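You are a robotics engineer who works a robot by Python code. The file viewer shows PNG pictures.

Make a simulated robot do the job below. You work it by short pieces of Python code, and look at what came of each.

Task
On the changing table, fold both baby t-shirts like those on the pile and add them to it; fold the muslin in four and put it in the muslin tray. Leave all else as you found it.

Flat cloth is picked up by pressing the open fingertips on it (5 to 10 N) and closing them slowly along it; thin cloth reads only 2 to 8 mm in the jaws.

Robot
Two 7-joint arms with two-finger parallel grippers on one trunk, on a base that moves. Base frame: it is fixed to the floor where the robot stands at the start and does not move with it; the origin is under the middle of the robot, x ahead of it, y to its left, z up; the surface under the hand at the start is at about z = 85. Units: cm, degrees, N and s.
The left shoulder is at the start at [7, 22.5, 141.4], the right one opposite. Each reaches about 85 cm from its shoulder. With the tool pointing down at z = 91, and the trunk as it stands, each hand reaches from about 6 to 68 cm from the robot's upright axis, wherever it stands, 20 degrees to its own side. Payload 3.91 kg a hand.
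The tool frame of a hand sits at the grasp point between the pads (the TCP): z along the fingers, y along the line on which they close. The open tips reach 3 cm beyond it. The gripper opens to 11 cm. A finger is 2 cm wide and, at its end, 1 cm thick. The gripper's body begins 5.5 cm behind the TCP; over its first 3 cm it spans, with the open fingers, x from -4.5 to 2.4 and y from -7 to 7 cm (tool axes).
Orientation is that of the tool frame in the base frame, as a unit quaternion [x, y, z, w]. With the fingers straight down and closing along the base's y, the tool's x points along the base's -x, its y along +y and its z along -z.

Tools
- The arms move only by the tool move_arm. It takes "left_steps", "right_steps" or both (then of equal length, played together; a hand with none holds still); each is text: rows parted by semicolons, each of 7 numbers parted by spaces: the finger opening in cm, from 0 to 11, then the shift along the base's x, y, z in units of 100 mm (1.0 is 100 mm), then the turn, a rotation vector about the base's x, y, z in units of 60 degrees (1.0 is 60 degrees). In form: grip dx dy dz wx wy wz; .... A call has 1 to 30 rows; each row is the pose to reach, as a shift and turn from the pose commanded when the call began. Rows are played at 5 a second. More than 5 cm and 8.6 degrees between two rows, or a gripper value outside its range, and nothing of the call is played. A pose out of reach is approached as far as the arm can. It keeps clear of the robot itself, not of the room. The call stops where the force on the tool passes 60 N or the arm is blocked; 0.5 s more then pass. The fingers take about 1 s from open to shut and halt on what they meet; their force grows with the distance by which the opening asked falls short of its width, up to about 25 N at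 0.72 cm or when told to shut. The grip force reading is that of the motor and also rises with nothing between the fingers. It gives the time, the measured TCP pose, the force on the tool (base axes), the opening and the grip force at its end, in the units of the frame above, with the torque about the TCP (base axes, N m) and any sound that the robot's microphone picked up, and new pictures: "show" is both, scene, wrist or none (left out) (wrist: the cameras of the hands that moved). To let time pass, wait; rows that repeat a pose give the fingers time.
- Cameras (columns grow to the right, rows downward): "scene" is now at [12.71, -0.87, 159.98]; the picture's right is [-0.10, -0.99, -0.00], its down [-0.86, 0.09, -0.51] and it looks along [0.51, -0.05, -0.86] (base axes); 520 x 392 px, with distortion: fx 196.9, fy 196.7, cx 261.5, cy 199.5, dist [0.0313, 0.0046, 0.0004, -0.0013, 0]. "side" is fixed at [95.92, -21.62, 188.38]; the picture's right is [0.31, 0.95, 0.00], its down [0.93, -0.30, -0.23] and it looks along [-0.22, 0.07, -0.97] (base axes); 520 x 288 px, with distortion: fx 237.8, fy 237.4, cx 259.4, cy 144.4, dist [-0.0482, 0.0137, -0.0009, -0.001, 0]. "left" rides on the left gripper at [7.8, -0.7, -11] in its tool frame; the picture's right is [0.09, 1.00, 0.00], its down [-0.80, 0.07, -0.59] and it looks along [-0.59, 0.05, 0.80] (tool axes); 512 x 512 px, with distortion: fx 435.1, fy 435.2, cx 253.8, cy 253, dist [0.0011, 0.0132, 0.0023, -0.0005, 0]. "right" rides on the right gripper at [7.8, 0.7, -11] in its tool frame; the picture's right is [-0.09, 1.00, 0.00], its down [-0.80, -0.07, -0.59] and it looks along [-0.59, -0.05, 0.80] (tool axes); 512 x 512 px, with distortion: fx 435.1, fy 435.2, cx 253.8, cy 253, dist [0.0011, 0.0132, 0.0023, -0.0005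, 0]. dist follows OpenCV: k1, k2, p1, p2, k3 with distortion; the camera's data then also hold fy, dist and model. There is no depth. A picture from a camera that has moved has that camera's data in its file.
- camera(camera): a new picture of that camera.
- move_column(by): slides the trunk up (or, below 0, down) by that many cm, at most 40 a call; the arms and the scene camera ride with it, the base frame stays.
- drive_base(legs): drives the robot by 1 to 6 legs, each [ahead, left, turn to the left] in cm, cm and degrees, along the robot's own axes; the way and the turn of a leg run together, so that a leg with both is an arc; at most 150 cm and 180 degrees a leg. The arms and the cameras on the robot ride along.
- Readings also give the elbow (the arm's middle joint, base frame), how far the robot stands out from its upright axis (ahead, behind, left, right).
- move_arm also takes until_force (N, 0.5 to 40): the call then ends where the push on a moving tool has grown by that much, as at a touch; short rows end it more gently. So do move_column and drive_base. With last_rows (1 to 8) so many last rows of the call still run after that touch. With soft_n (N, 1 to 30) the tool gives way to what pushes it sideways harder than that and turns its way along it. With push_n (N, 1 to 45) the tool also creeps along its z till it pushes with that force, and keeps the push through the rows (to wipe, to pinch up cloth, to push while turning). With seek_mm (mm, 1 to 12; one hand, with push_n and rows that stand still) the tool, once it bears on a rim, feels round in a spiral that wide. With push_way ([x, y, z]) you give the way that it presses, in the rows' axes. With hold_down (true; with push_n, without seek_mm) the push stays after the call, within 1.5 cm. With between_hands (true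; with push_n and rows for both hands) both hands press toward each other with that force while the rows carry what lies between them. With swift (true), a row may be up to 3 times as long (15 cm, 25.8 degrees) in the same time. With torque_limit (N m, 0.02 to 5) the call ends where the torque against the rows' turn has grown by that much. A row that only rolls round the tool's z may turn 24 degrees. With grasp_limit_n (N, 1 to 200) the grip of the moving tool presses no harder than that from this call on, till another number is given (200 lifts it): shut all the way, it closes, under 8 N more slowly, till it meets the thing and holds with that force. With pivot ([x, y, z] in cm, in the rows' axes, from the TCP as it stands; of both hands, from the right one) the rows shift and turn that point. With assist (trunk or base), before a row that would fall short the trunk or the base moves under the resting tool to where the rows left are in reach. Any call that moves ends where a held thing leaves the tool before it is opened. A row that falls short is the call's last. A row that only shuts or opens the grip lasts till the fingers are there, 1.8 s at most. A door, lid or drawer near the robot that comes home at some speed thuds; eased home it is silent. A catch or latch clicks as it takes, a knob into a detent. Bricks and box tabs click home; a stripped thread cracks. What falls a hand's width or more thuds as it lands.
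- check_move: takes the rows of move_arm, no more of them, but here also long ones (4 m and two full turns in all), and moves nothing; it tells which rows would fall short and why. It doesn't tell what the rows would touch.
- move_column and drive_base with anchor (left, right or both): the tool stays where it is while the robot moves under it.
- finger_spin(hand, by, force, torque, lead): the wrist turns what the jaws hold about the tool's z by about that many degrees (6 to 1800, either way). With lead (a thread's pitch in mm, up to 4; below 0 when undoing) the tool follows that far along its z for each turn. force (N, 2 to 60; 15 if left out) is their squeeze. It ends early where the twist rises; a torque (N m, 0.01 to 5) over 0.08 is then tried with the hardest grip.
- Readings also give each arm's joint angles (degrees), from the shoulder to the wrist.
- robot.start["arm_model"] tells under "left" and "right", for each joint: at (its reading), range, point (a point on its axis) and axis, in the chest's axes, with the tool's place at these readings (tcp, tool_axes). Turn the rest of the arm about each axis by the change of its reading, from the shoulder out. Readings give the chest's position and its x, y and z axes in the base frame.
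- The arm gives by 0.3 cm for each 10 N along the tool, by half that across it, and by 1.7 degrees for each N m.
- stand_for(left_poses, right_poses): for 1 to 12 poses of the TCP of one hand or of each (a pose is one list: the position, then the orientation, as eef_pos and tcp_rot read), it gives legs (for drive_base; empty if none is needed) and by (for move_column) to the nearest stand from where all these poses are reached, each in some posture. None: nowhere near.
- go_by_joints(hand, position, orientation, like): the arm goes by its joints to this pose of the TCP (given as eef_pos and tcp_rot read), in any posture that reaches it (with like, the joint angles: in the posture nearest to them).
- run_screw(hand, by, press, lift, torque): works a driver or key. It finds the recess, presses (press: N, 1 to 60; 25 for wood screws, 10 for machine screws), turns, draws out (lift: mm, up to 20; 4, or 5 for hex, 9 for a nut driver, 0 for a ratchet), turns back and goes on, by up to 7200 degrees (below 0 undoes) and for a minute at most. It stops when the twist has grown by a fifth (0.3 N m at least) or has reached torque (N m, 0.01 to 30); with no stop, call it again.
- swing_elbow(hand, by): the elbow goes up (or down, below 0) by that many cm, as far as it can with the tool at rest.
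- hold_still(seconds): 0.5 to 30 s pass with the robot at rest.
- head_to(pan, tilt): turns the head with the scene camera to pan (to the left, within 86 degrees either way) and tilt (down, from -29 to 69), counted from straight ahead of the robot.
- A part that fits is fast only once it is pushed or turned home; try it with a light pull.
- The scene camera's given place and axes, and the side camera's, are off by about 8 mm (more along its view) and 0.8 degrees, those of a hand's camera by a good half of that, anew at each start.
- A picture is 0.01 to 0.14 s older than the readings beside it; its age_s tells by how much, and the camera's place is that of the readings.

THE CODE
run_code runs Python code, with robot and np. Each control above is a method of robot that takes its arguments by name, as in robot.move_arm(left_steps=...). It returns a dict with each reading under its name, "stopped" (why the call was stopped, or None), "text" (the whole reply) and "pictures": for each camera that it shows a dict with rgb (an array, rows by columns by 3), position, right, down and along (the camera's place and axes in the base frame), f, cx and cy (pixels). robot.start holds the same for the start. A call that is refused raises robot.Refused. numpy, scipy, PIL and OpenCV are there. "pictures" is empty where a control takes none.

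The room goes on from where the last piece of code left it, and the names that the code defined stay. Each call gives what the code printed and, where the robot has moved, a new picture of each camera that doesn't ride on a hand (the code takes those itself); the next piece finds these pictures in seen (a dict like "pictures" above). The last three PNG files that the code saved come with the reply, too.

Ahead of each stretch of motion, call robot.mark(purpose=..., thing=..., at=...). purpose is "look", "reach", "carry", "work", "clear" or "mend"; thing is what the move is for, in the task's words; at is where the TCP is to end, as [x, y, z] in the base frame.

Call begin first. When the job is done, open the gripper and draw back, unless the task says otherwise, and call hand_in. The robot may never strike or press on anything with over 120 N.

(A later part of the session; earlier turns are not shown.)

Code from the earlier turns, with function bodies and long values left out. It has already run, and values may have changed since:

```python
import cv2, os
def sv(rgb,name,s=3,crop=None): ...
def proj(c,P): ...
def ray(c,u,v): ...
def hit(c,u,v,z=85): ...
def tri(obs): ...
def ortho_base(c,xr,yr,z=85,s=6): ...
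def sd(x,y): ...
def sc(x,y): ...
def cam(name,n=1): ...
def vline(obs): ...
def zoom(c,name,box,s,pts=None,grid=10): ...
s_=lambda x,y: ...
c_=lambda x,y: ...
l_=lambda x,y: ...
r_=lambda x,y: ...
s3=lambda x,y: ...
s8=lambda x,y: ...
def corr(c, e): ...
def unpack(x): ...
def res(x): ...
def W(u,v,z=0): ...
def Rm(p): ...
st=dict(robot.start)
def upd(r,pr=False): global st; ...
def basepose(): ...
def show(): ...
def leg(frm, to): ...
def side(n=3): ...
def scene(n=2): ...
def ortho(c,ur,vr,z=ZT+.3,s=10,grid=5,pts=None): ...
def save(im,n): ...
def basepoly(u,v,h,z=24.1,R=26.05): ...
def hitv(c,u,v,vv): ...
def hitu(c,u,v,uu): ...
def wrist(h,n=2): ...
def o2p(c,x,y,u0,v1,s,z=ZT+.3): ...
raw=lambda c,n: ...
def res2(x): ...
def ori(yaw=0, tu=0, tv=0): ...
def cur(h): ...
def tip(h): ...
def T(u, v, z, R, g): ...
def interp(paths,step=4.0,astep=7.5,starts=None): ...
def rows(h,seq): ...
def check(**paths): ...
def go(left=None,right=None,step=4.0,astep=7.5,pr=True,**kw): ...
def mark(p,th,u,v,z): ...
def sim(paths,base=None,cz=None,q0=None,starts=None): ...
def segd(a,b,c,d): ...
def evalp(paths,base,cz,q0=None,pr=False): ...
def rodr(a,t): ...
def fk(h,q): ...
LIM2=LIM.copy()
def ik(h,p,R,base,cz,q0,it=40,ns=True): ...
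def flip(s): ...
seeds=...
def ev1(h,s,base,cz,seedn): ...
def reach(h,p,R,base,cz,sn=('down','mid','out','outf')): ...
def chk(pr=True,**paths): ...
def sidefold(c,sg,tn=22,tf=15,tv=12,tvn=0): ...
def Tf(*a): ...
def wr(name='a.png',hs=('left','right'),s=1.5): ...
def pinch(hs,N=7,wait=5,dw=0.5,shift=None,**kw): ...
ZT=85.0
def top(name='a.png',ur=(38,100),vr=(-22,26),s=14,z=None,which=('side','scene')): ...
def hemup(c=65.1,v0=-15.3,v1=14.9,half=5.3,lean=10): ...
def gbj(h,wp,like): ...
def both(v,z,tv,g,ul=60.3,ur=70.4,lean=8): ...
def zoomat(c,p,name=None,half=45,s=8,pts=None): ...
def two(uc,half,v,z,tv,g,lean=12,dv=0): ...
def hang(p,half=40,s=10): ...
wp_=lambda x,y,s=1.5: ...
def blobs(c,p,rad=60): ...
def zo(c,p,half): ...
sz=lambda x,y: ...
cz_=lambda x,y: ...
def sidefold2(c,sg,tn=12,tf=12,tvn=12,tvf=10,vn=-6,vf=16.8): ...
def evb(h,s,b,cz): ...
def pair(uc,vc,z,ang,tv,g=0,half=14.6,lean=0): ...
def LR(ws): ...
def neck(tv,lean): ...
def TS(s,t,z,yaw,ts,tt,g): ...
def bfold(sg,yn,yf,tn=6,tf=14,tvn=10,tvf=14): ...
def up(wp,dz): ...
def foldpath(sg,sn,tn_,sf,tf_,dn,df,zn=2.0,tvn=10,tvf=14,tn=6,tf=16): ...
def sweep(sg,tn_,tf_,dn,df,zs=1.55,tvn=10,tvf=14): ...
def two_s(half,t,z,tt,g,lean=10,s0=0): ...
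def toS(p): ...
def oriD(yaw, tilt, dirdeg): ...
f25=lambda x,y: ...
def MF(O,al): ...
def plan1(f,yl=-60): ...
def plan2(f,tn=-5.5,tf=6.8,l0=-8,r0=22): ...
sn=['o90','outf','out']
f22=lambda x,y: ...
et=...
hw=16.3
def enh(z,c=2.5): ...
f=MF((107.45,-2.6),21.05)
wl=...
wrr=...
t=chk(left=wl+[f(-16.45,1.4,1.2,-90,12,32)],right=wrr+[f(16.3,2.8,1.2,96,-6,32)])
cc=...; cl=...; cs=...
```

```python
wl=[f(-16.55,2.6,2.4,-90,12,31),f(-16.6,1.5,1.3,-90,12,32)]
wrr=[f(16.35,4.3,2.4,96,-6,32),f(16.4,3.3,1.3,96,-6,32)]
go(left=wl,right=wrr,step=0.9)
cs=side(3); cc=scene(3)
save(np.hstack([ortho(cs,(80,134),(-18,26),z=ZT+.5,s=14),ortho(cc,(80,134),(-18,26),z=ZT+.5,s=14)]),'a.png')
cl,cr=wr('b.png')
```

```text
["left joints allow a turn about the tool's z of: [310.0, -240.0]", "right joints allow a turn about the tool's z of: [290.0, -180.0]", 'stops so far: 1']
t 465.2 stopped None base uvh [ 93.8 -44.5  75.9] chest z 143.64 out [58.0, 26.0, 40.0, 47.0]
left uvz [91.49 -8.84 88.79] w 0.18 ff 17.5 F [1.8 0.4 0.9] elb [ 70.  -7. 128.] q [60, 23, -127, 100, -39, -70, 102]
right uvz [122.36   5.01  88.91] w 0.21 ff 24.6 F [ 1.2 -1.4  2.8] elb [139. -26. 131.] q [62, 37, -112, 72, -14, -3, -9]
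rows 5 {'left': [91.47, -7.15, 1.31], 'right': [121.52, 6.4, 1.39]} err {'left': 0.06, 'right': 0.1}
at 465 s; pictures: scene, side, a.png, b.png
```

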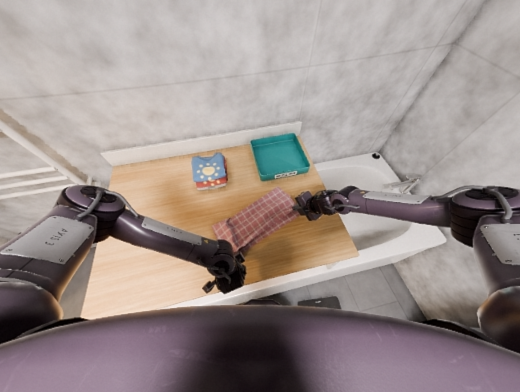

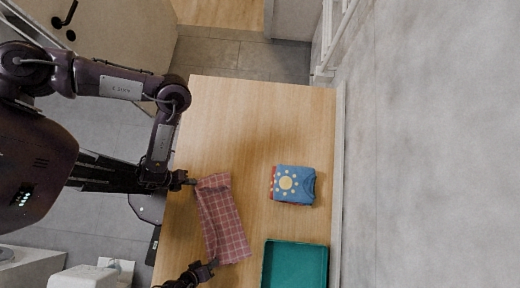

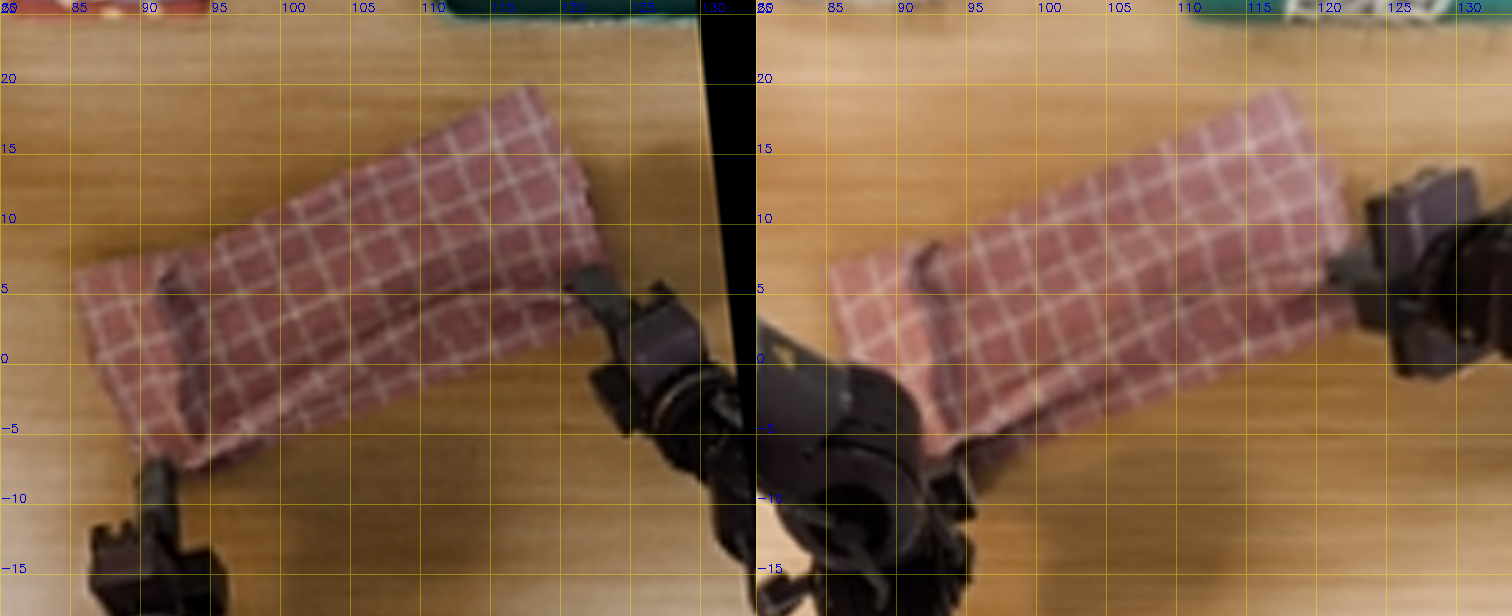

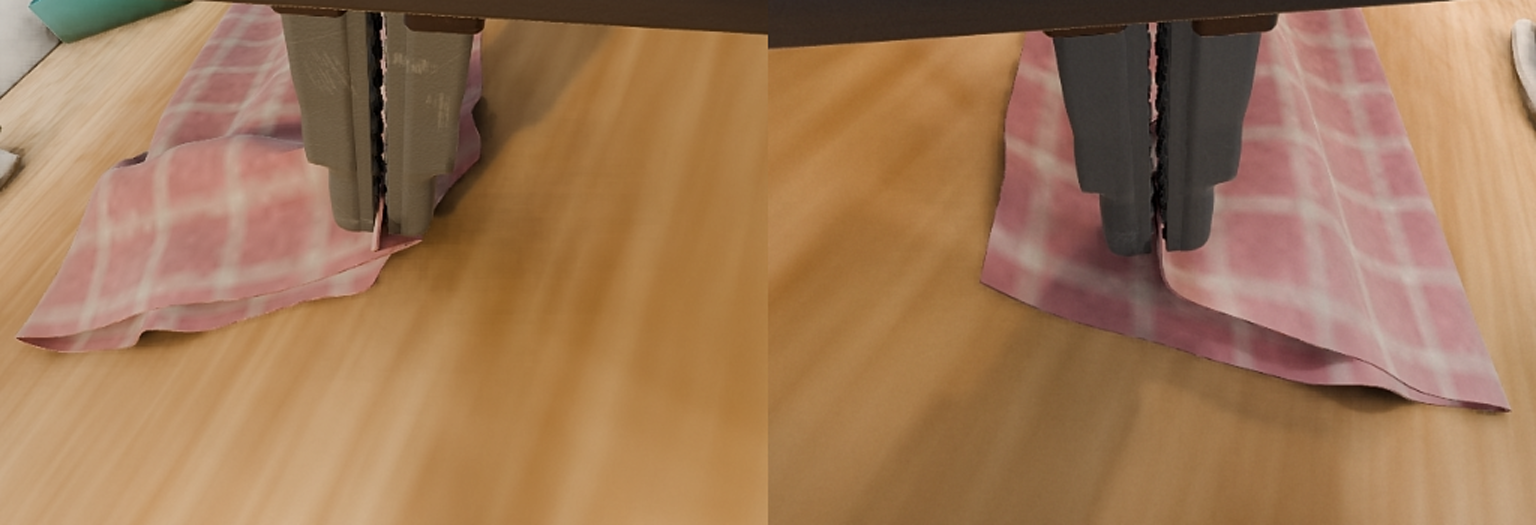

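```python
def rel(h,g,back):
    p,R=cur(h); y=R.apply([0,1,0]); y=y if y[2]>0 else -y; a=R.apply([0,0,1])
    return [(p+y*g/4,R,g/2),(p+y*g/2,R,g),(p+y*g/2,R,g),(p+y*g/2-et*1.8,R,g),(p+y*g/2-et*3.6+[0,0,.3],R,g),(p+y*g/2-et*5-a*back,R,g)]
et=np.array([-np.sin(np.radians(21)),np.cos(np.radians(21)),0])
wl=rel('left',2.4,4); wrr=rel('right',2.4,4)
t=chk(left=wl,right=wrr)
if t.startswith('every'):
    mark('clear','muslin',124,0,6)
    go(left=wl,right=wrr,step=1.2)
cs=side(4); cc=scene(4)
save(np.hstack([ortho(cs,(80,134),(-18,26),z=ZT+.5,s=14),ortho(cc,(80,134),(-18,26),z=ZT+.5,s=14)]),'a.png')
cl,cr=wr('b.png')
```

```text
every row is in reach
["left joints allow a turn about the tool's z of: [300.0, -190.0]", "right joints allow a turn about the tool's z of: [280.0, -180.0]", 'stops so far: 1']
t 468.1 stopped None base uvh [ 93.8 -44.5  75.9] chest z 143.7 out [53.0, 26.0, 42.0, 52.0]
left uvz [ 92.88 -14.89  92.73] w 2.37 ff 0.1 F [1.3 0.6 2. ] elb [ 66. -11. 124.] q [44, 28, -109, 109, -53, -85, 102]
right uvz [124.81  -0.62  92.89] w 2.42 ff 0.0 F [ 2.1 -2.   2.6] elb [143. -31. 135.] q [66, 51, -114, 89, -14, -7, -11]
rows 11 {'left': [92.86, -13.21, 5.25], 'right': [123.97, 0.76, 5.36]} err {'left': 0.05, 'right': 0.04}
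at 468 s; pictures: scene, side, a.png, b.png
```

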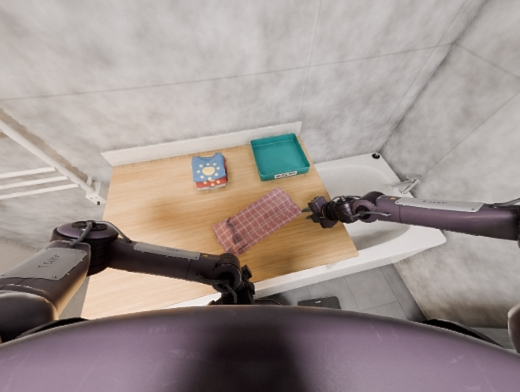

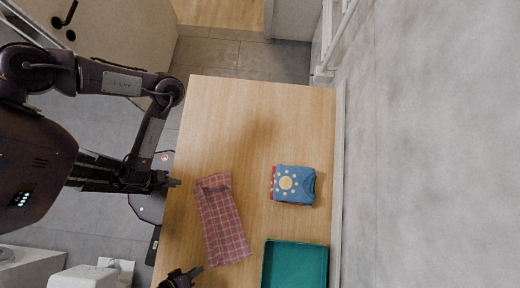

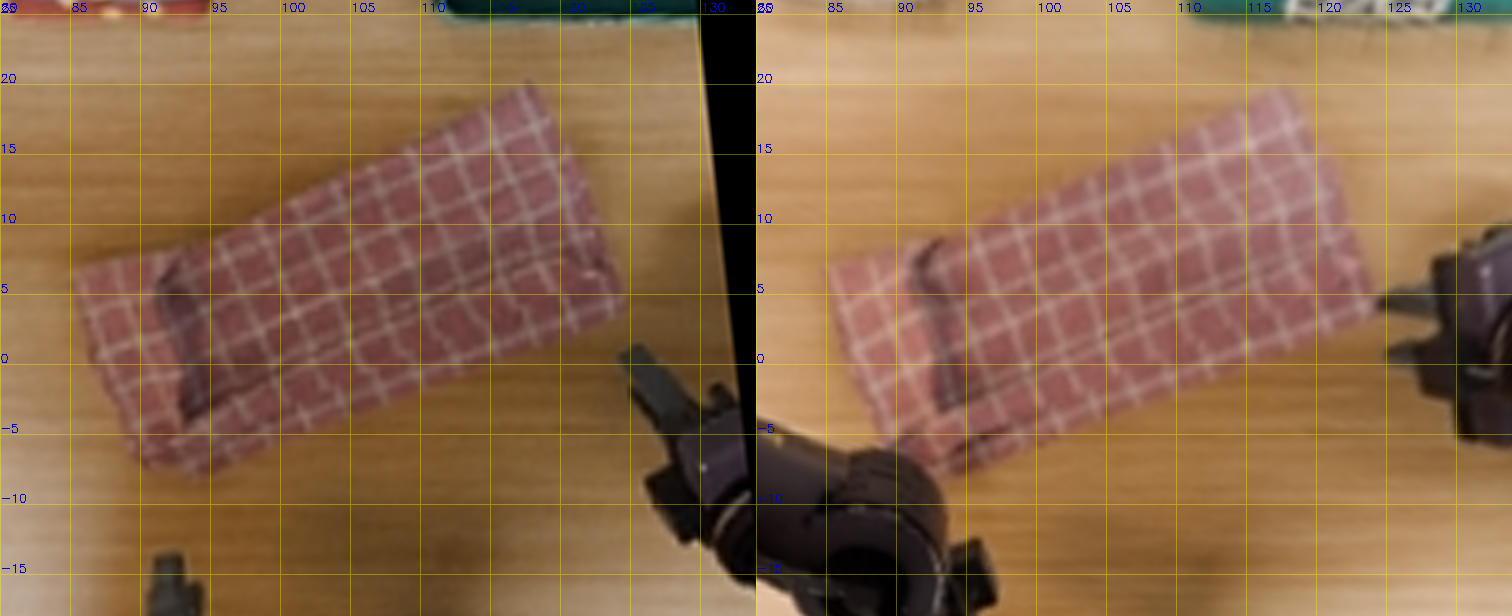

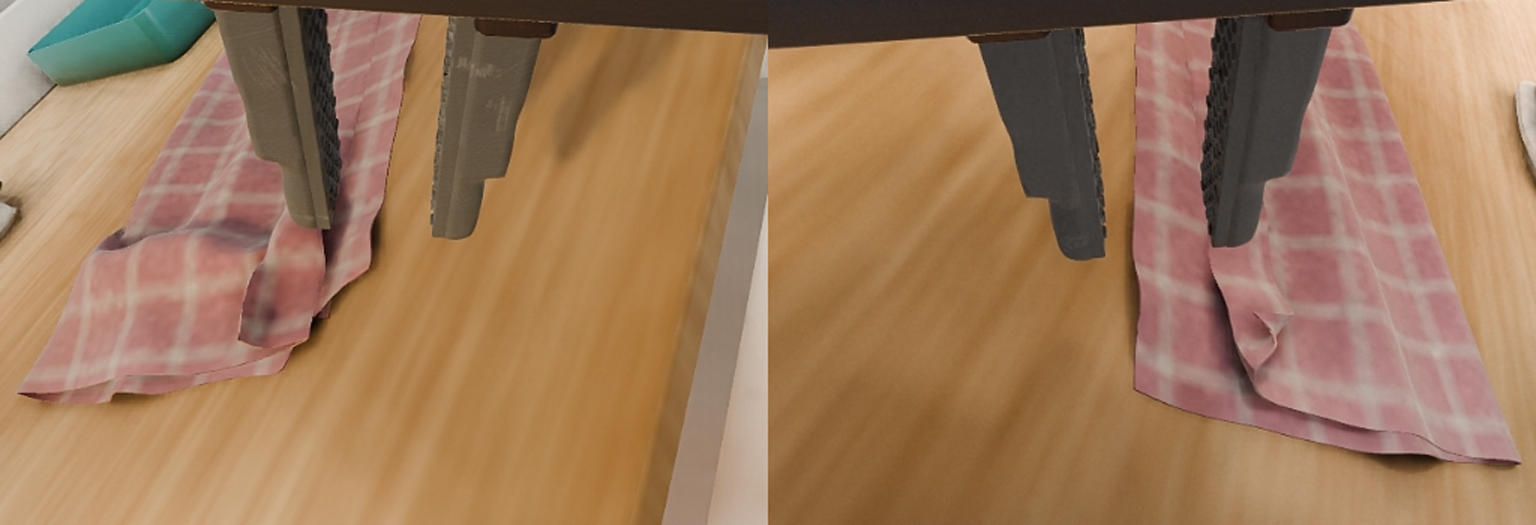

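```python
cl0=wrist('left',3); cr0=wrist('right',3); cs=side(8)
def wz(c,box,s): # flipped-image box
    im=c['rgb'][::-1,::-1]; x0,y0,x1,y1=box
    z=cv2.resize(np.ascontiguousarray(im[y0:y1,x0:x1]),None,fx=s,fy=s,interpolation=cv2.INTER_CUBIC)
    for x in range((x0//20+1)*20,x1,20): cv2.putText(z,str(x),(int((x-x0+.5)*s)-12,14),0,0.45,(0,0,255),1); cv2.line(z,(int((x-x0+.5)*s),16),(int((x-x0+.5)*s),24),(0,0,255),1)
    for y in range((y0//20+1)*20,y1,20): cv2.putText(z,str(y),(10,int((y-y0+.5)*s)+4),0,0.45,(0,0,255),1); cv2.line(z,(0,int((y-y0+.5)*s)),(8,int((y-y0+.5)*s)),(0,0,255),1)
    return z
fl=lambda x,y:(511-x,511-y)
save(np.hstack([wz(cl0,(120,270,280,440),5),wz(cr0,(230,290,390,460),5)]),'b.png')
save(enh(ortho(cs,(82,128),(-12,22),z=ZT+.7,s=30,grid=0),2),'a.png')
```

```text
at 468 s; pictures: b.png, a.png
```

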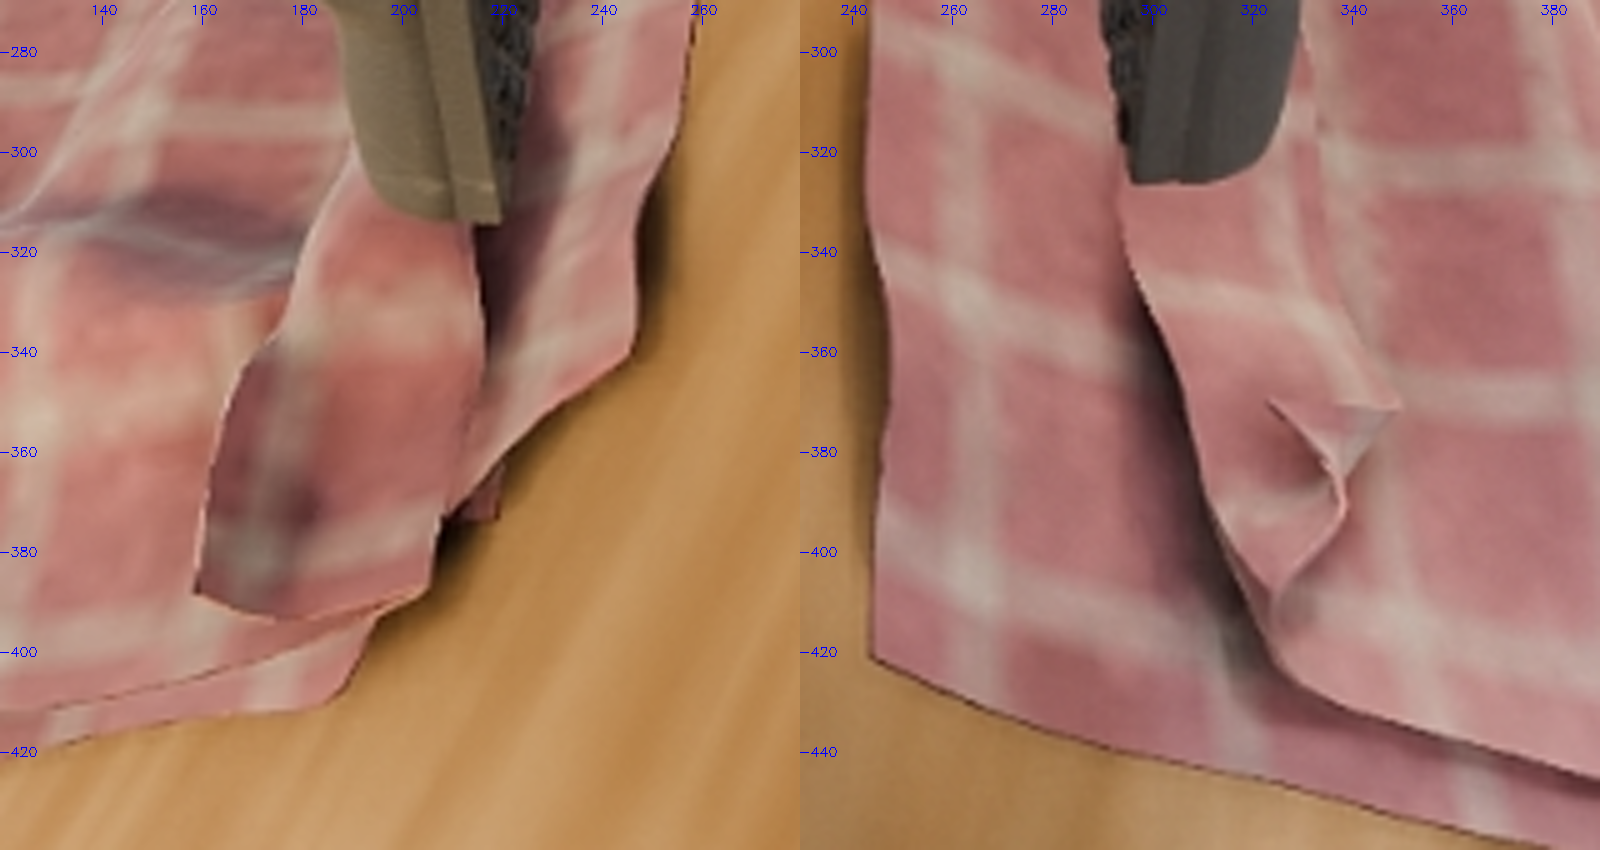

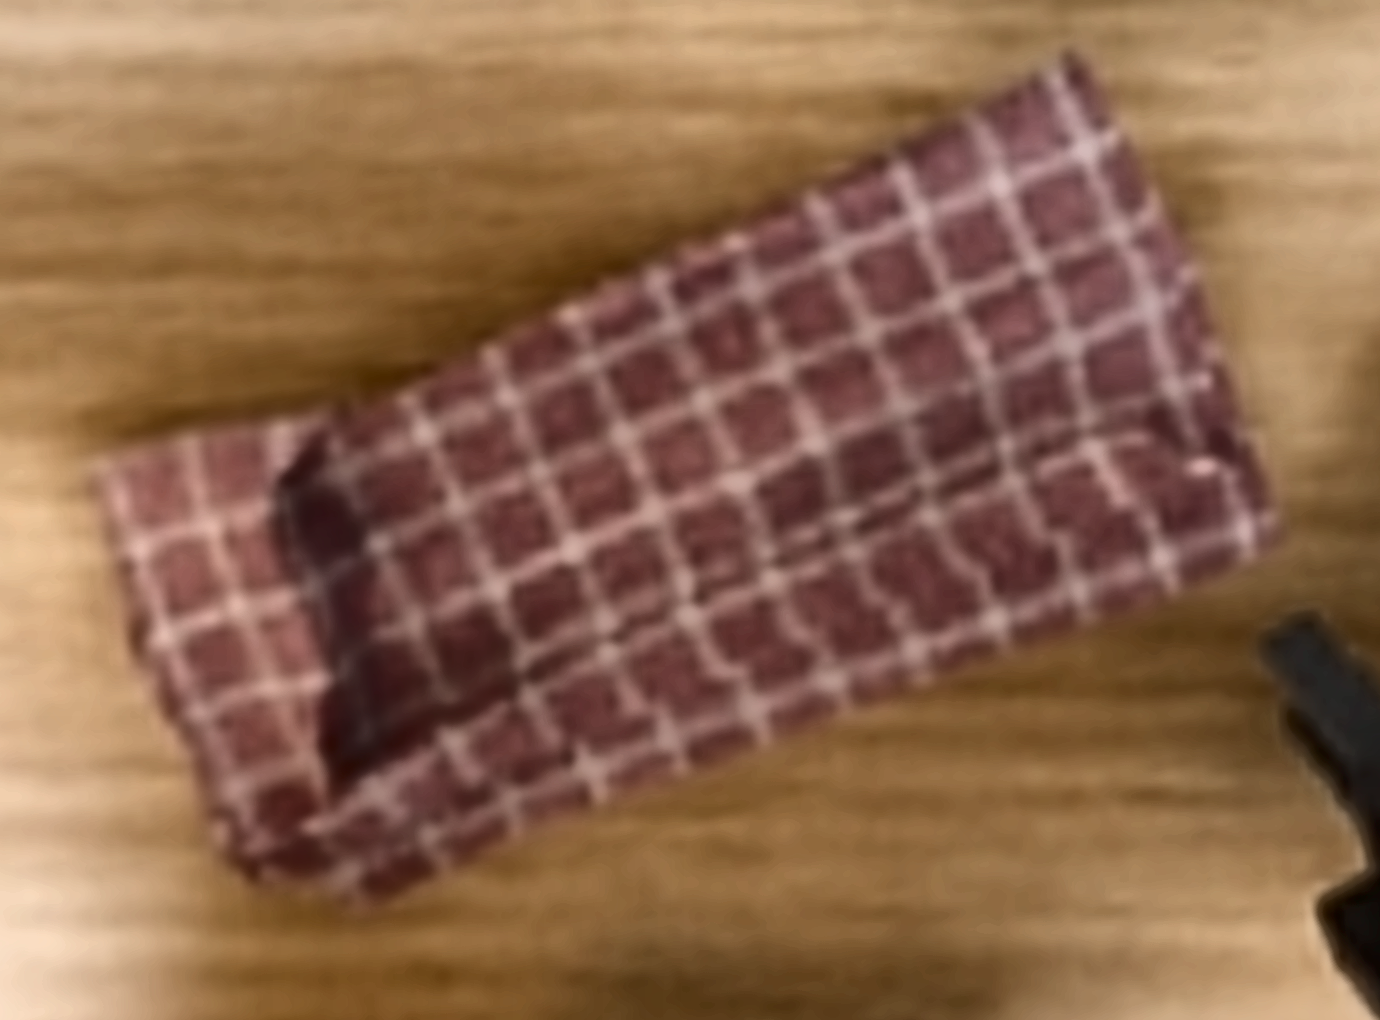

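```python
fL=MF((85.0,6.8),12); fR=MF((117.8,20.2),25)
wl=[fL(3,-12,12,-90,12,18,3.0),fL(2.2,-1.3,19.5,-90,6,2,3.0)]
wrr=[fR(-1,-11,13,93,-5,24,3.0),fR(-2.2,-1.3,19.5,90,0,8,3.0)]
sim({'left':wl,'right':wrr})
t=chk(left=wl,right=wrr)
for cz in (126,128):
    print(cz,ev1('right',[fR(-2.2,-1.2,0,90,0,-.6)],basepose(),cz,sn),ev1('right',[fR(-2.2,-1.2,0,90,3,-.6)],basepose(),cz,sn),ev1('right',[fR(-2.2,-1.2,0,90,8,-.6)],basepose(),cz,sn))
```

```text
l [ 90.  -5. 100.] err 0.0 [  70   46 -111  119  -50  -47   87] elb [ 59.  -7. 135.] wr [ 87. -12. 117.]
l [ 87.   6. 107.] err 0.0 [  96   44 -118  103  -60   -2   84] elb [ 60.  -5. 145.] wr [ 85.   5. 126.]
r [122.   9. 101.] err 0.0 [  78   36 -109   77  -38    1   -1] elb [139. -23. 138.] wr [127.   2. 118.]
r [117.  18. 107.] err 0.0 [  88   -1 -122   35  -60   24    6] elb [122. -14. 142.] wr [118.  15. 126.]
every row is in reach
126 (-1, 'o90') (-1, 'o90') (-1, 'o90')
128 (-1, 'o90') (-1, 'o90') (-1, 'o90')
at 468 s; pictures: scene, side
```

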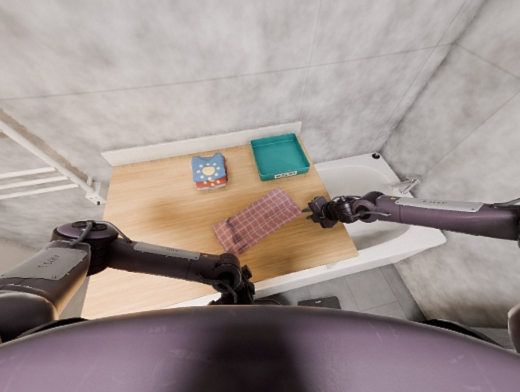

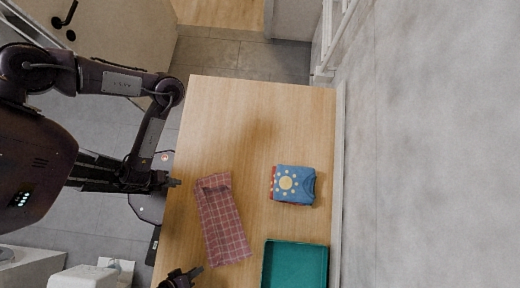

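```python
import inspect
print(basepose())
for h in ('left','right'): print(h, tip(h))
```

```text
(np.float64(93.83879902491368), np.float64(-44.48611803205422), np.float64(75.93))
left [ 92.85739811 -13.20937502  90.2482892 ]
right [123.96761289   0.75849253  90.36143602]
at 468 s; pictures: none, as the robot has not moved
```

```python
cs=top('a.png',ur=(76,142),vr=(-22,54),s=11)
wr('b.png')
save(np.hstack([np.pad(cs[0]['rgb'],((0,104),(0,0),(0,0))),cs[1]['rgb']]),'c.png')
print(seeds, sn)
```

```text
{'out': [90, 50, -110, 100, -60, 0, 150], 'outf': [90, 50, -110, 100, -60, 0, -30], 'down': [20, 10, -20, 90, 0, -90, 30], 'mid': [50, 40, -70, 90, -40, -50, 100], 'o90': [85, 40, -115, 90, -60, 0, 68]} ['o90', 'outf', 'out']
at 468 s; pictures: a.png, b.png, c.png
```

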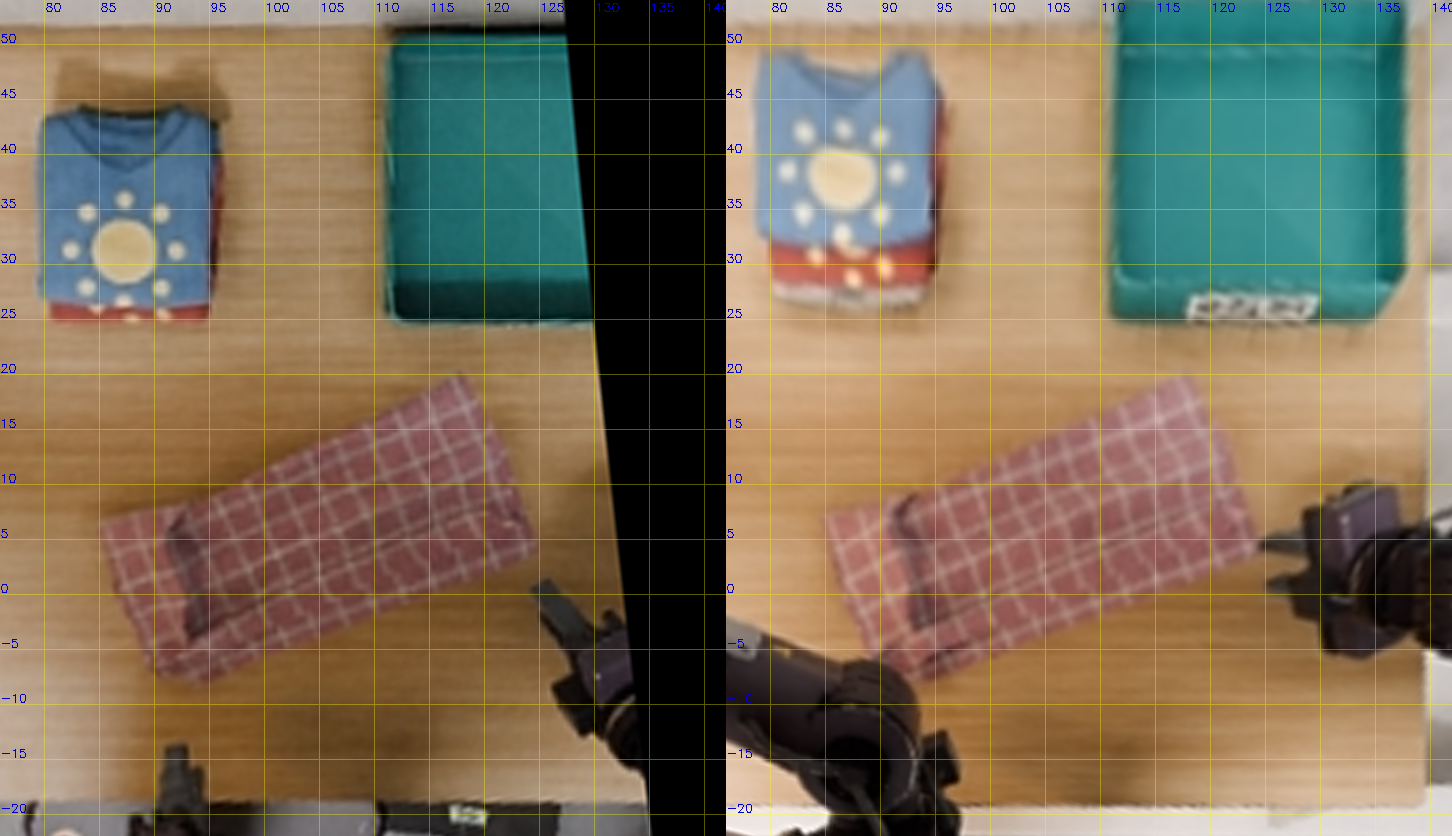

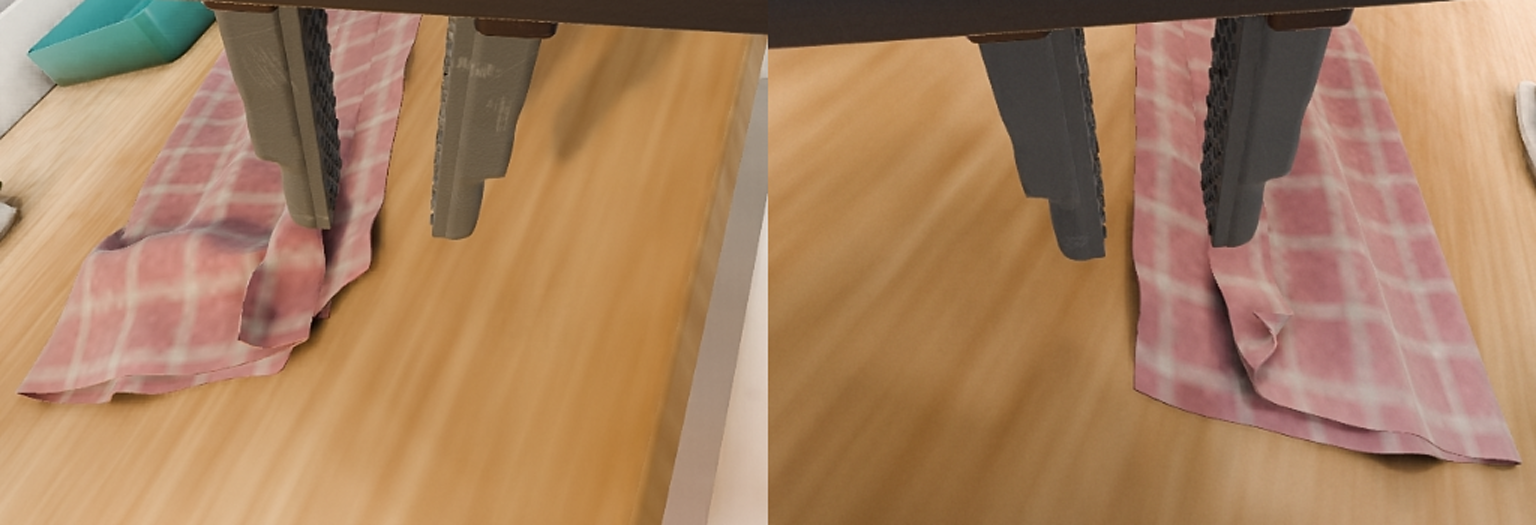

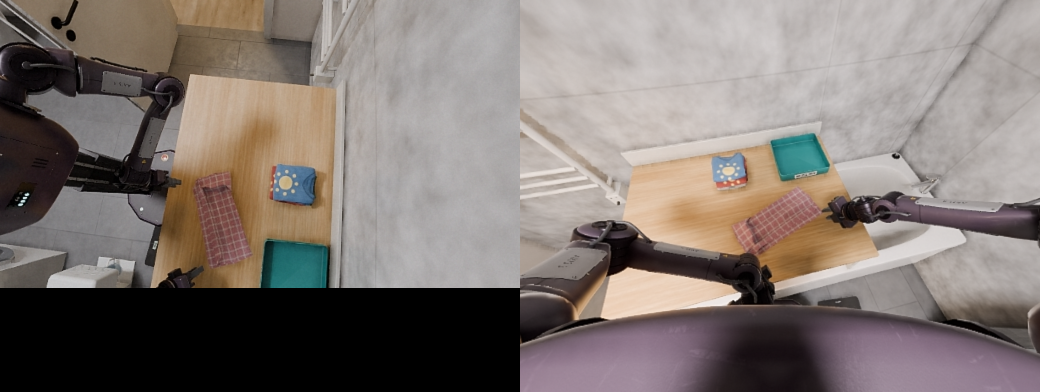

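```python
fL=MF((85.0,6.8),14); fR=MF((117.8,20.2),24)
b=basepose()
import time; t0=time.time()
for hd in (76,82,88):
  for cz in (118,124,130):
    o=[]
    for ts in (0,8,14,20):
        o.append((ts,ev1('right',[fR(-2.3,-1.3,.2,90,ts,0)],(b[0],b[1],hd),cz,['o90','outf'])[0]))
    l=[(ts,ev1('left',[fL(2.3,-1.3,.2,-90,ts,0)],(b[0],b[1],hd),cz,['o90','outf'])[0]) for ts in (0,10)]
    print(hd,cz,'R',o,'L',l, round(time.time()-t0,1))
print(st['left_joint angles'],st['right_joint angles']); print(LIM2)
print({k:v for k,v in st.items() if 'stand' in k})
```

```text
76 118 R [(0, 2), (8, 2), (14, 2), (20, 2)] L [(0, 19), (10, 23)] 0.1
76 124 R [(0, -1), (8, -1), (14, -1), (20, 6)] L [(0, 22), (10, 24)] 0.2
76 130 R [(0, -1), (8, -1), (14, -1), (20, -1)] L [(0, 24), (10, 29)] 0.3
82 118 R [(0, 15), (8, 14), (14, 13), (20, 11)] L [(0, 21), (10, 24)] 0.4
82 124 R [(0, 13), (8, 15), (14, 14), (20, 13)] L [(0, 23), (10, 24)] 0.5
82 130 R [(0, 2), (8, 8), (14, 8), (20, 8)] L [(0, 24), (10, 28)] 0.5
88 118 R [(0, 17), (8, 15), (14, 14), (20, 12)] L [(0, 22), (10, 24)] 0.6
88 124 R [(0, 19), (8, 18), (14, 16), (20, 15)] L [(0, 23), (10, 24)] 0.7
88 130 R [(0, 21), (8, 20), (14, 19), (20, 17)] L [(0, 24), (10, 27)] 0.8
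[44.2, 27.6, -109.2, 108.8, -52.7, -85.2, 101.8] [66.0, 51.0, -114.3, 89.4, -13.9, -7.4, -11.2]
[[ -66.  170.]
 [ -16.  147.]
 [-147.  147.]
 [   2.  144.]
 [ -84.   84.]
 [-115.  115.]
 [-172.  172.]]
{'stands out': [53.0, 26.0, 42.0, 52.0]}
at 468 s; pictures: none, as the robot has not moved
```

```python
def evp(h,wps,base,cz,q0,step=4):
    seq=interp({h:wps[1:]},step,7.5,starts={h:wps[0]})[h]; q=np.array(q0,float); out=[]
    q,e,Pj=ik(h,wps[0][0],wps[0][1],base,cz,q,it=60); worst=e; mm=99; q4=[q[3]]
    for p,R,g in seq:
        q,e,Pj=ik(h,p,R,base,cz,q,it=28); worst=max(worst,e); mm=min(mm,np.minimum(q-LIM2[:,0],LIM2[:,1]-q)[[0,1,2,4,5,6]].min()); q4.append(q[3])
    return round(worst,2),int(mm),(int(min(q4)),int(max(q4))),q.round().astype(int).tolist()
b83=(b[0],b[1],83); b76=(b[0],b[1],76)
qL0,qR0=st['left_joint angles'],st['right_joint angles']
for base,cz,O,al in ((b83,125,(104.6,-6.9),30),(b83,128,(104.6,-6.9),30),(b83,125,(104.,-7.5),26),(b76,125,(108.,-8.5),23),(b76,133,(108.,-8.5),23)):
    g=MF(O,al)
    Lw=[g(-16,-1.5,21,-90,10,0),g(-16,-1,16,-90,8,0),g(-16,15.5,.8,-90,5,-8)]
    Rw=[g(16,-1.5,21,90,0,0),g(16,-1,16,90,0,0),g(16,15.5,.8,90,0,-8)]
    print(base[2],cz,O,al); print('  L',evp('left',Lw,base,cz,qL0)); print('  R',evp('right',Rw,base,cz,qR0))
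    for l0,r0 in ((-8,22),(-8,15)):
        Lm=[g(0,15.5,.3,-180,0,l0),g(0,15.5,22,-180,0,l0)]; Rm_=[g(0,2.5,.3,0,0,r0),g(0,2.5,22,0,0,r0)]
        print('   mid',l0,r0,[ev1('left',Lm,base,c,sn)[0] for c in (125,133,141)],[ev1('right',Rm_,base,c,sn)[0] for c in (125,133,141)])
```

```text
83 125 (104.6, -6.9) 30
  L (11.24, 2, (114, 140), [-3, -9, -1, 115, 0, -113, -52])
  R (0.02, 6, (30, 107), [89, -10, -140, 30, -69, 42, 8])
   mid -8 22 [21, 21, 16] [20, 21, 23]
   mid -8 15 [21, 21, 16] [20, 21, 22]
83 128 (104.6, -6.9) 30
  L (9.08, 3, (110, 141), [-2, -2, -8, 110, 18, -112, -62])
  R (0.02, 2, (25, 107), [85, -12, -145, 26, -65, 45, 10])
   mid -8 22 [21, 21, 16] [20, 21, 23]
   mid -8 15 [21, 21, 16] [20, 21, 22]
83 125 (104.0, -7.5) 26
  L (11.59, 2, (112, 140), [-1, -9, -1, 113, 0, -113, -56])
  R (0.01, 11, (37, 111), [91, -4, -133, 38, -70, 35, 12])
   mid -8 22 [20, 21, 14] [16, 19, 21]
   mid -8 15 [20, 21, 14] [17, 19, 22]
76 125 (108.0, -8.5) 23
  L (11.57, 2, (115, 140), [-3, -9, 0, 116, 0, -113, -54])
  R (0.02, 5, (30, 107), [89, -11, -140, 30, -69, 42, 10])
   mid -8 22 [20, 22, 18] [20, 21, 22]
   mid -8 15 [20, 22, 18] [20, 21, 22]
76 133 (108.0, -8.5) 23
  L (6.73, 3, (103, 140), [-3, 0, -10, 103, 34, -105, -76])
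  R (1.34, 5, (32, 107), [82, -9, -141, 32, -57, 37, 17])
   mid -8 22 [20, 22, 18] [20, 21, 22]
   mid -8 15 [20, 22, 18] [20, 21, 22]
at 468 s; pictures: none, as the robot has not moved
```

```python
for base,cz,O,al in ((b83,125,(106.2,-4.0),21),(b83,128,(106.2,-4.0),21),(b83,131,(106.2,-4.0),21),((b[0],b[1],86),131,(105.5,-4.0),22)):
    g=MF(O,al); print(base[2],cz,O,al)
    for tt in (0,-12,-22):
        Lw=[fL(2.3,-1.3,.2,-90,8,0),g(-16,9,10,-90,10,tt/2),g(-16,0,20,-90,12,tt),g(-16,0,16,-90,10,tt),g(-16,15.5,.8,-90,5,-10)]
        print('  L',tt,evp('left',Lw,base,cz,qL0))
    Rw=[fR(-2.3,-1.3,.2,90,0,0),g(16,9,10,90,0,0),g(16,0,20,90,0,0),g(16,0,16,90,0,0),g(16,15.5,.8,90,0,-6)]
    print('  R',evp('right',Rw,base,cz,qR0))
    for l0,r0 in ((-8,22),):
        Lm=[g(0,15.5,.3,-180,0,l0),g(0,15.5,22,-180,0,l0)]; Rm_=[g(0,2.5,.3,0,0,r0),g(0,2.5,22,0,0,r0)]
        print('   mid',l0,r0,[ev1('left',Lm,base,c,sn)[0] for c in (125,133,141)],[ev1('right',Rm_,base,c,sn)[0] for c in (125,133,141)])
```

```text
83 125 (106.2, -4.0) 21
  L 0 (0.01, 23, (91, 136), [98, 32, -122, 91, -58, 17, 87])
  L -12 (0.01, 23, (91, 130), [98, 32, -122, 91, -58, 17, 87])
  L -22 (0.0, 23, (91, 124), [98, 32, -122, 91, -58, 17, 87])
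  R (0.01, 5, (26, 102), [88, -6, -142, 27, -67, 45, 12])
   mid -8 22 [11, 4, -1] [18, 20, 23]
83 128 (106.2, -4.0) 21
  L 0 (0.01, 23, (88, 136), [94, 31, -122, 88, -56, 15, 86])
  L -12 (0.01, 23, (88, 130), [94, 31, -122, 88, -56, 15, 86])
  L -22 (0.0, 23, (88, 124), [94, 31, -122, 88, -56, 15, 86])
  R (0.12, 2, (19, 102), [82, -8, -145, 20, -64, 47, 12])
   mid -8 22 [11, 4, -1] [18, 20, 23]
83 131 (106.2, -4.0) 21
  L 0 (0.01, 23, (84, 135), [90, 30, -122, 85, -54, 13, 84])
  L -12 (0.01, 23, (84, 129), [90, 30, -122, 85, -54, 13, 84])
  L -22 (0.0, 23, (84, 123), [90, 30, -122, 85, -54, 13, 84])
  R (0.78, 6, (13, 101), [77, -9, -141, 14, -65, 42, 9])
   mid -8 22 [11, 4, -1] [18, 20, 23]
86 131 (105.5, -4.0) 22
  L 0 (0.01, 23, (83, 134), [90, 27, -122, 83, -54, 14, 84])
  L -12 (0.01, 23, (83, 128), [90, 27, -122, 83, -54, 14, 84])
  L -22 (0.0, 23, (83, 121), [90, 27, -122, 83, -54, 14, 84])
  R (0.01, 3, (20, 104), [80, -5, -144, 21, -61, 44, 14])
   mid -8 22 [7, 3, -1] [17, 20, 22]
at 468 s; pictures: none, as the robot has not moved
```

```python
g=MF((104.5,-5.5),23)
print(evp('left',[fL(2.3,-1.3,.2,-90,8,0),g(-16,9,10,-90,10,-8),g(-16,0,20,-90,12,-16),g(-16,0,16,-90,10,-14),g(-16,15.5,.8,-90,5,-10)],b83,125,qL0))
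print(ev1('left',[g(0,15.5,.3,-180,0,-8),g(0,15.5,22,-180,0,-8)],b83,125,sn),ev1('right',[g(0,2.5,.3,0,0,22),g(0,2.5,22,0,0,22)],b83,125,sn))
mark('mend','muslin (hang it by its fold so that the hem falls open)',116.4,18.1,3)
bp=basepose(); upd(robot.drive_base(legs=[leg(bp,(bp[0],bp[1],83.5))]),1)
print(basepose(), tip('left'), tip('right'), st['chest position'])
```

```text
(0.01, 23, (94, 133), [99, 38, -122, 98, -58, 13, 89])
(18, 'out') (16, 'out')
t 469.6 stopped None base uvh [ 94.1 -44.9  83.5] chest z 143.7 out [53.0, 26.0, 42.0, 52.0]
left uvz [ 88.95 -15.25  92.68] w 2.37 ff 0.1 F [-0.7 -1.6  2.3] elb [ 62. -15. 124.] q [44, 28, -109, 109, -53, -85, 102]
right uvz [118.78   3.08  92.9 ] w 2.42 ff 0.0 F [ 2.5 -0.9  1.2] elb [141. -25. 135.] q [66, 51, -114, 89, -14, -7, -11]
(np.float64(94.06201512362317), np.float64(-44.878896052412934), np.float64(83.53)) [ 88.70802525 -13.57799561  90.19907496] [117.76001921   4.33772784  90.37374028] [67.38, -79.25, 143.7]
at 470 s; pictures: scene, side
```

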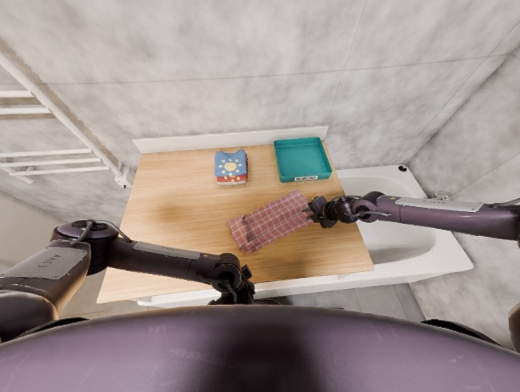

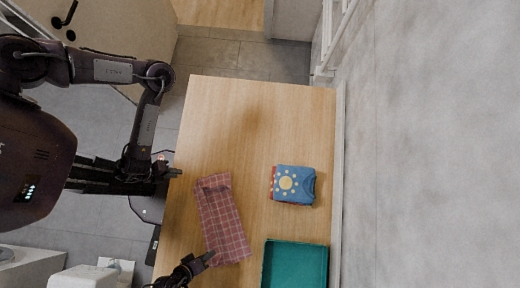

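```python
DZ=19
wl=[fL(2.3,-1.3,DZ+3,-90,8,0,3.3)]; wrr=[fR(-2.3,-1.3,DZ+3,90,0,0,3.3)]
sq=interp({'left':wl,'right':wrr})
print(len(sq['left'])); chk(**sq)
sim({'left':wl,'right':wrr})
```

```text
7
every row is in reach
l [ 87.   6. 110.] err 0.0 [  99   33 -117   96  -59    6   84] elb [ 60.  -8. 147.] wr [ 85.   5. 129.]
r [116.  18. 110.] err 0.0 [  92    2 -129   34  -67   33    8] elb [120. -10. 143.] wr [116.  18. 129.]
at 470 s; pictures: scene, side
```

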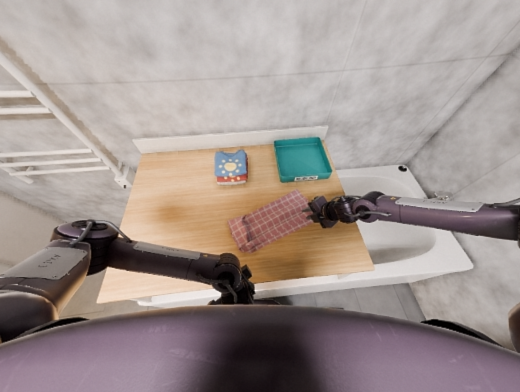

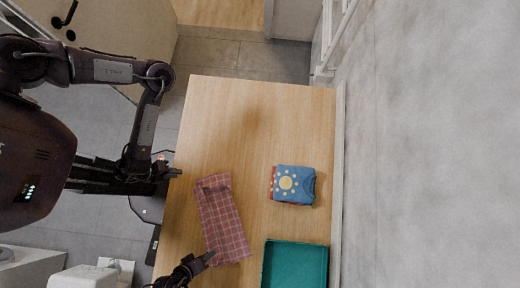

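```python
go(left=wl,right=wrr)
upd(robot.move_column(by=-DZ),1)
print({h:(tip(h)-[0,0,ZT]).round(2) for h in ('left','right')})
wr('b.png')
```

```text
["left joints allow a turn about the tool's z of: [270.0, -100.0]", "right joints allow a turn about the tool's z of: [200.0, -200.0]", 'stops so far: 1']
t 472.2 stopped None base uvh [ 94.1 -44.9  83.5] chest z 143.67 out [71.0, 26.0, 46.0, 31.0]
left uvz [ 86.95   6.07 109.9 ] w 3.29 ff 0.1 F [-0.9 -1.6 -0.9] elb [ 58.  -9. 140.] q [83, 38, -94, 96, -74, -5, 77]
right uvz [116.08  18.38 110.02] w 3.31 ff 0.0 F [ 2.1 -1.6  1.4] elb [121. -10. 143.] q [90, 5, -118, 34, -73, 23, 3]
rows 7 {'left': [87.37, 6.17, 21.93], 'right': [116.08, 18.39, 22.02]} err {'left': 0.22, 'right': 0.34}
t 475.3 stopped None base uvh [ 94.1 -44.9  83.5] chest z 124.83 out [71.0, 26.0, 46.0, 31.0]
left uvz [86.99  5.98 90.94] w 3.29 ff 0.1 F [-0.3 -2.3 -0.4] elb [ 58.  -9. 122.] q [83, 38, -94, 96, -74, -5, 77]
right uvz [116.14  18.27  91.09] w 3.31 ff 0.1 F [ 1.1 -0.8  3. ] elb [121. -10. 124.] q [90, 5, -118, 34, -73, 23, 3]
{'left': array([87.4 ,  6.09,  2.97]), 'right': array([116.14,  18.27,   3.09])}
at 475 s; pictures: scene, side, b.png
```

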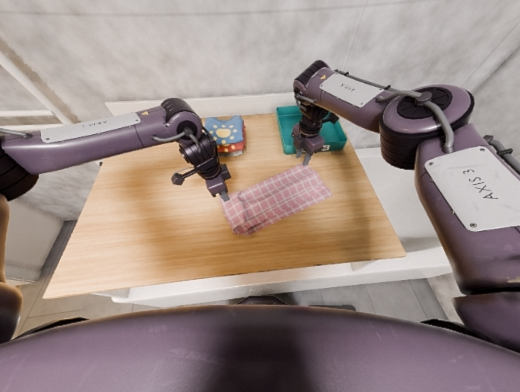

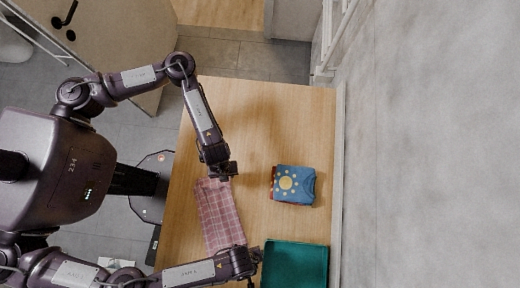

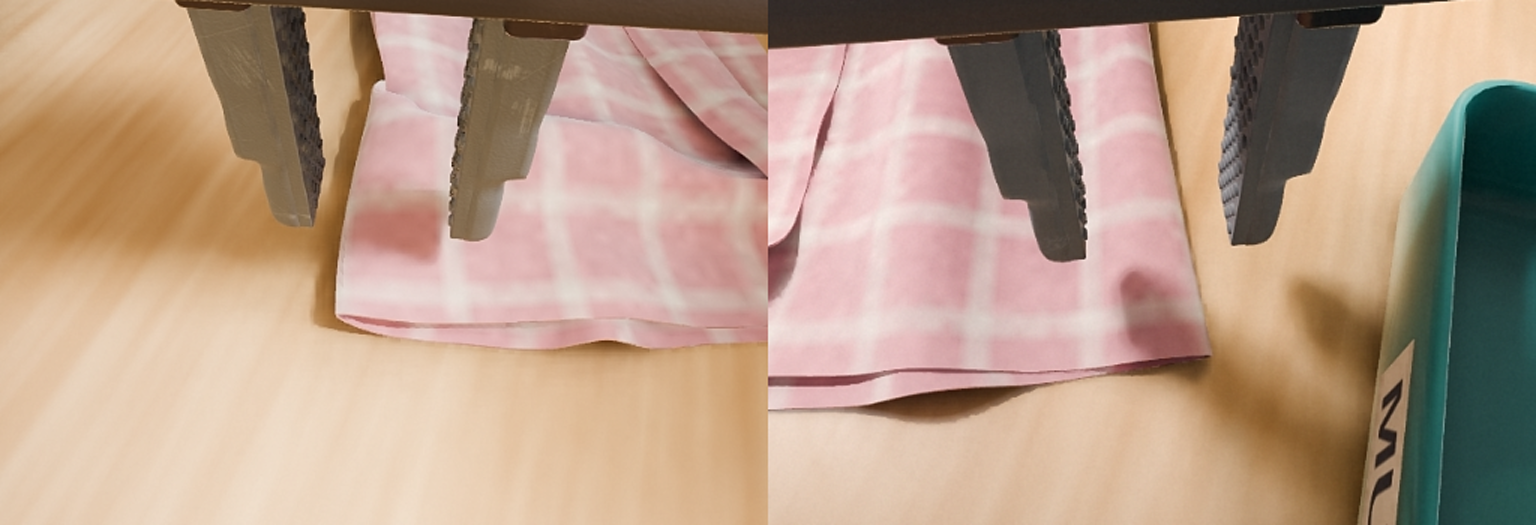

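```python
cl,cr=wrist('left'),wrist('right')
def loc(c,x,y,z): return Rm(hit(c,*wp_(x,y),ZT+z))[:2]
def fr(O,al,p):
    a=np.radians(al); d=np.array(p)-O; return np.array([d[0]*np.cos(a)+d[1]*np.sin(a),-d[0]*np.sin(a)+d[1]*np.cos(a)]).round(2)
for z in (0.2,0.6,1.0):
    print(z,'L',[fr((85.0,6.8),14,loc(cl,x,y,z)).tolist() for x,y in ((336,317),(343,230),(358,160))],
          'R',[fr((117.8,20.2),24,loc(cr,x,y,z)).tolist() for x,y in ((1211,356),(1190,250),(1165,110))])
# where the finger inner faces would land
def draw(c,h,wp,im):
    p,R,g=wp
    for sg in (-1,1):
        pts=[p+R.apply([x,sg*y,3]) for x,y in ((-1,g/2),(1,g/2),(1,g/2+1),(-1,g/2+1))]
        uv=proj(c,np.array([W(*q) for q in pts])); q=np.c_[(511-uv[:,0])*1.5,(349-uv[:,1])*1.5]
        cv2.polylines(im,[q.astype(np.int32)],True,(0,160,0),1)
ims=[cv2.resize(np.ascontiguousarray(c['rgb'][:350][::-1,::-1]),None,fx=1.5,fy=1.5,interpolation=cv2.INTER_CUBIC) for c in (cl,cr)]
draw(cl,'left',fL(2.3,-1.3,.2,-90,8,0,3.3),ims[0]); draw(cr,'right',fR(-2.3,-1.3,.2,90,0,0,3.3),ims[1])
save(np.hstack(ims),'b.png')
```

```text
0.2 L [[0.25, -0.08], [3.1, 0.12], [5.95, 0.01]] R [[0.23, 0.09], [-2.85, -0.07], [-8.06, -0.26]]
0.6 L [[0.03, -0.13], [2.8, 0.06], [5.58, -0.04]] R [[0.36, 0.04], [-2.64, -0.12], [-7.73, -0.3]]
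1.0 L [[-0.2, -0.18], [2.51, 0.01], [5.21, -0.09]] R [[0.48, -0.0], [-2.44, -0.16], [-7.41, -0.34]]
at 475 s; pictures: b.png
```

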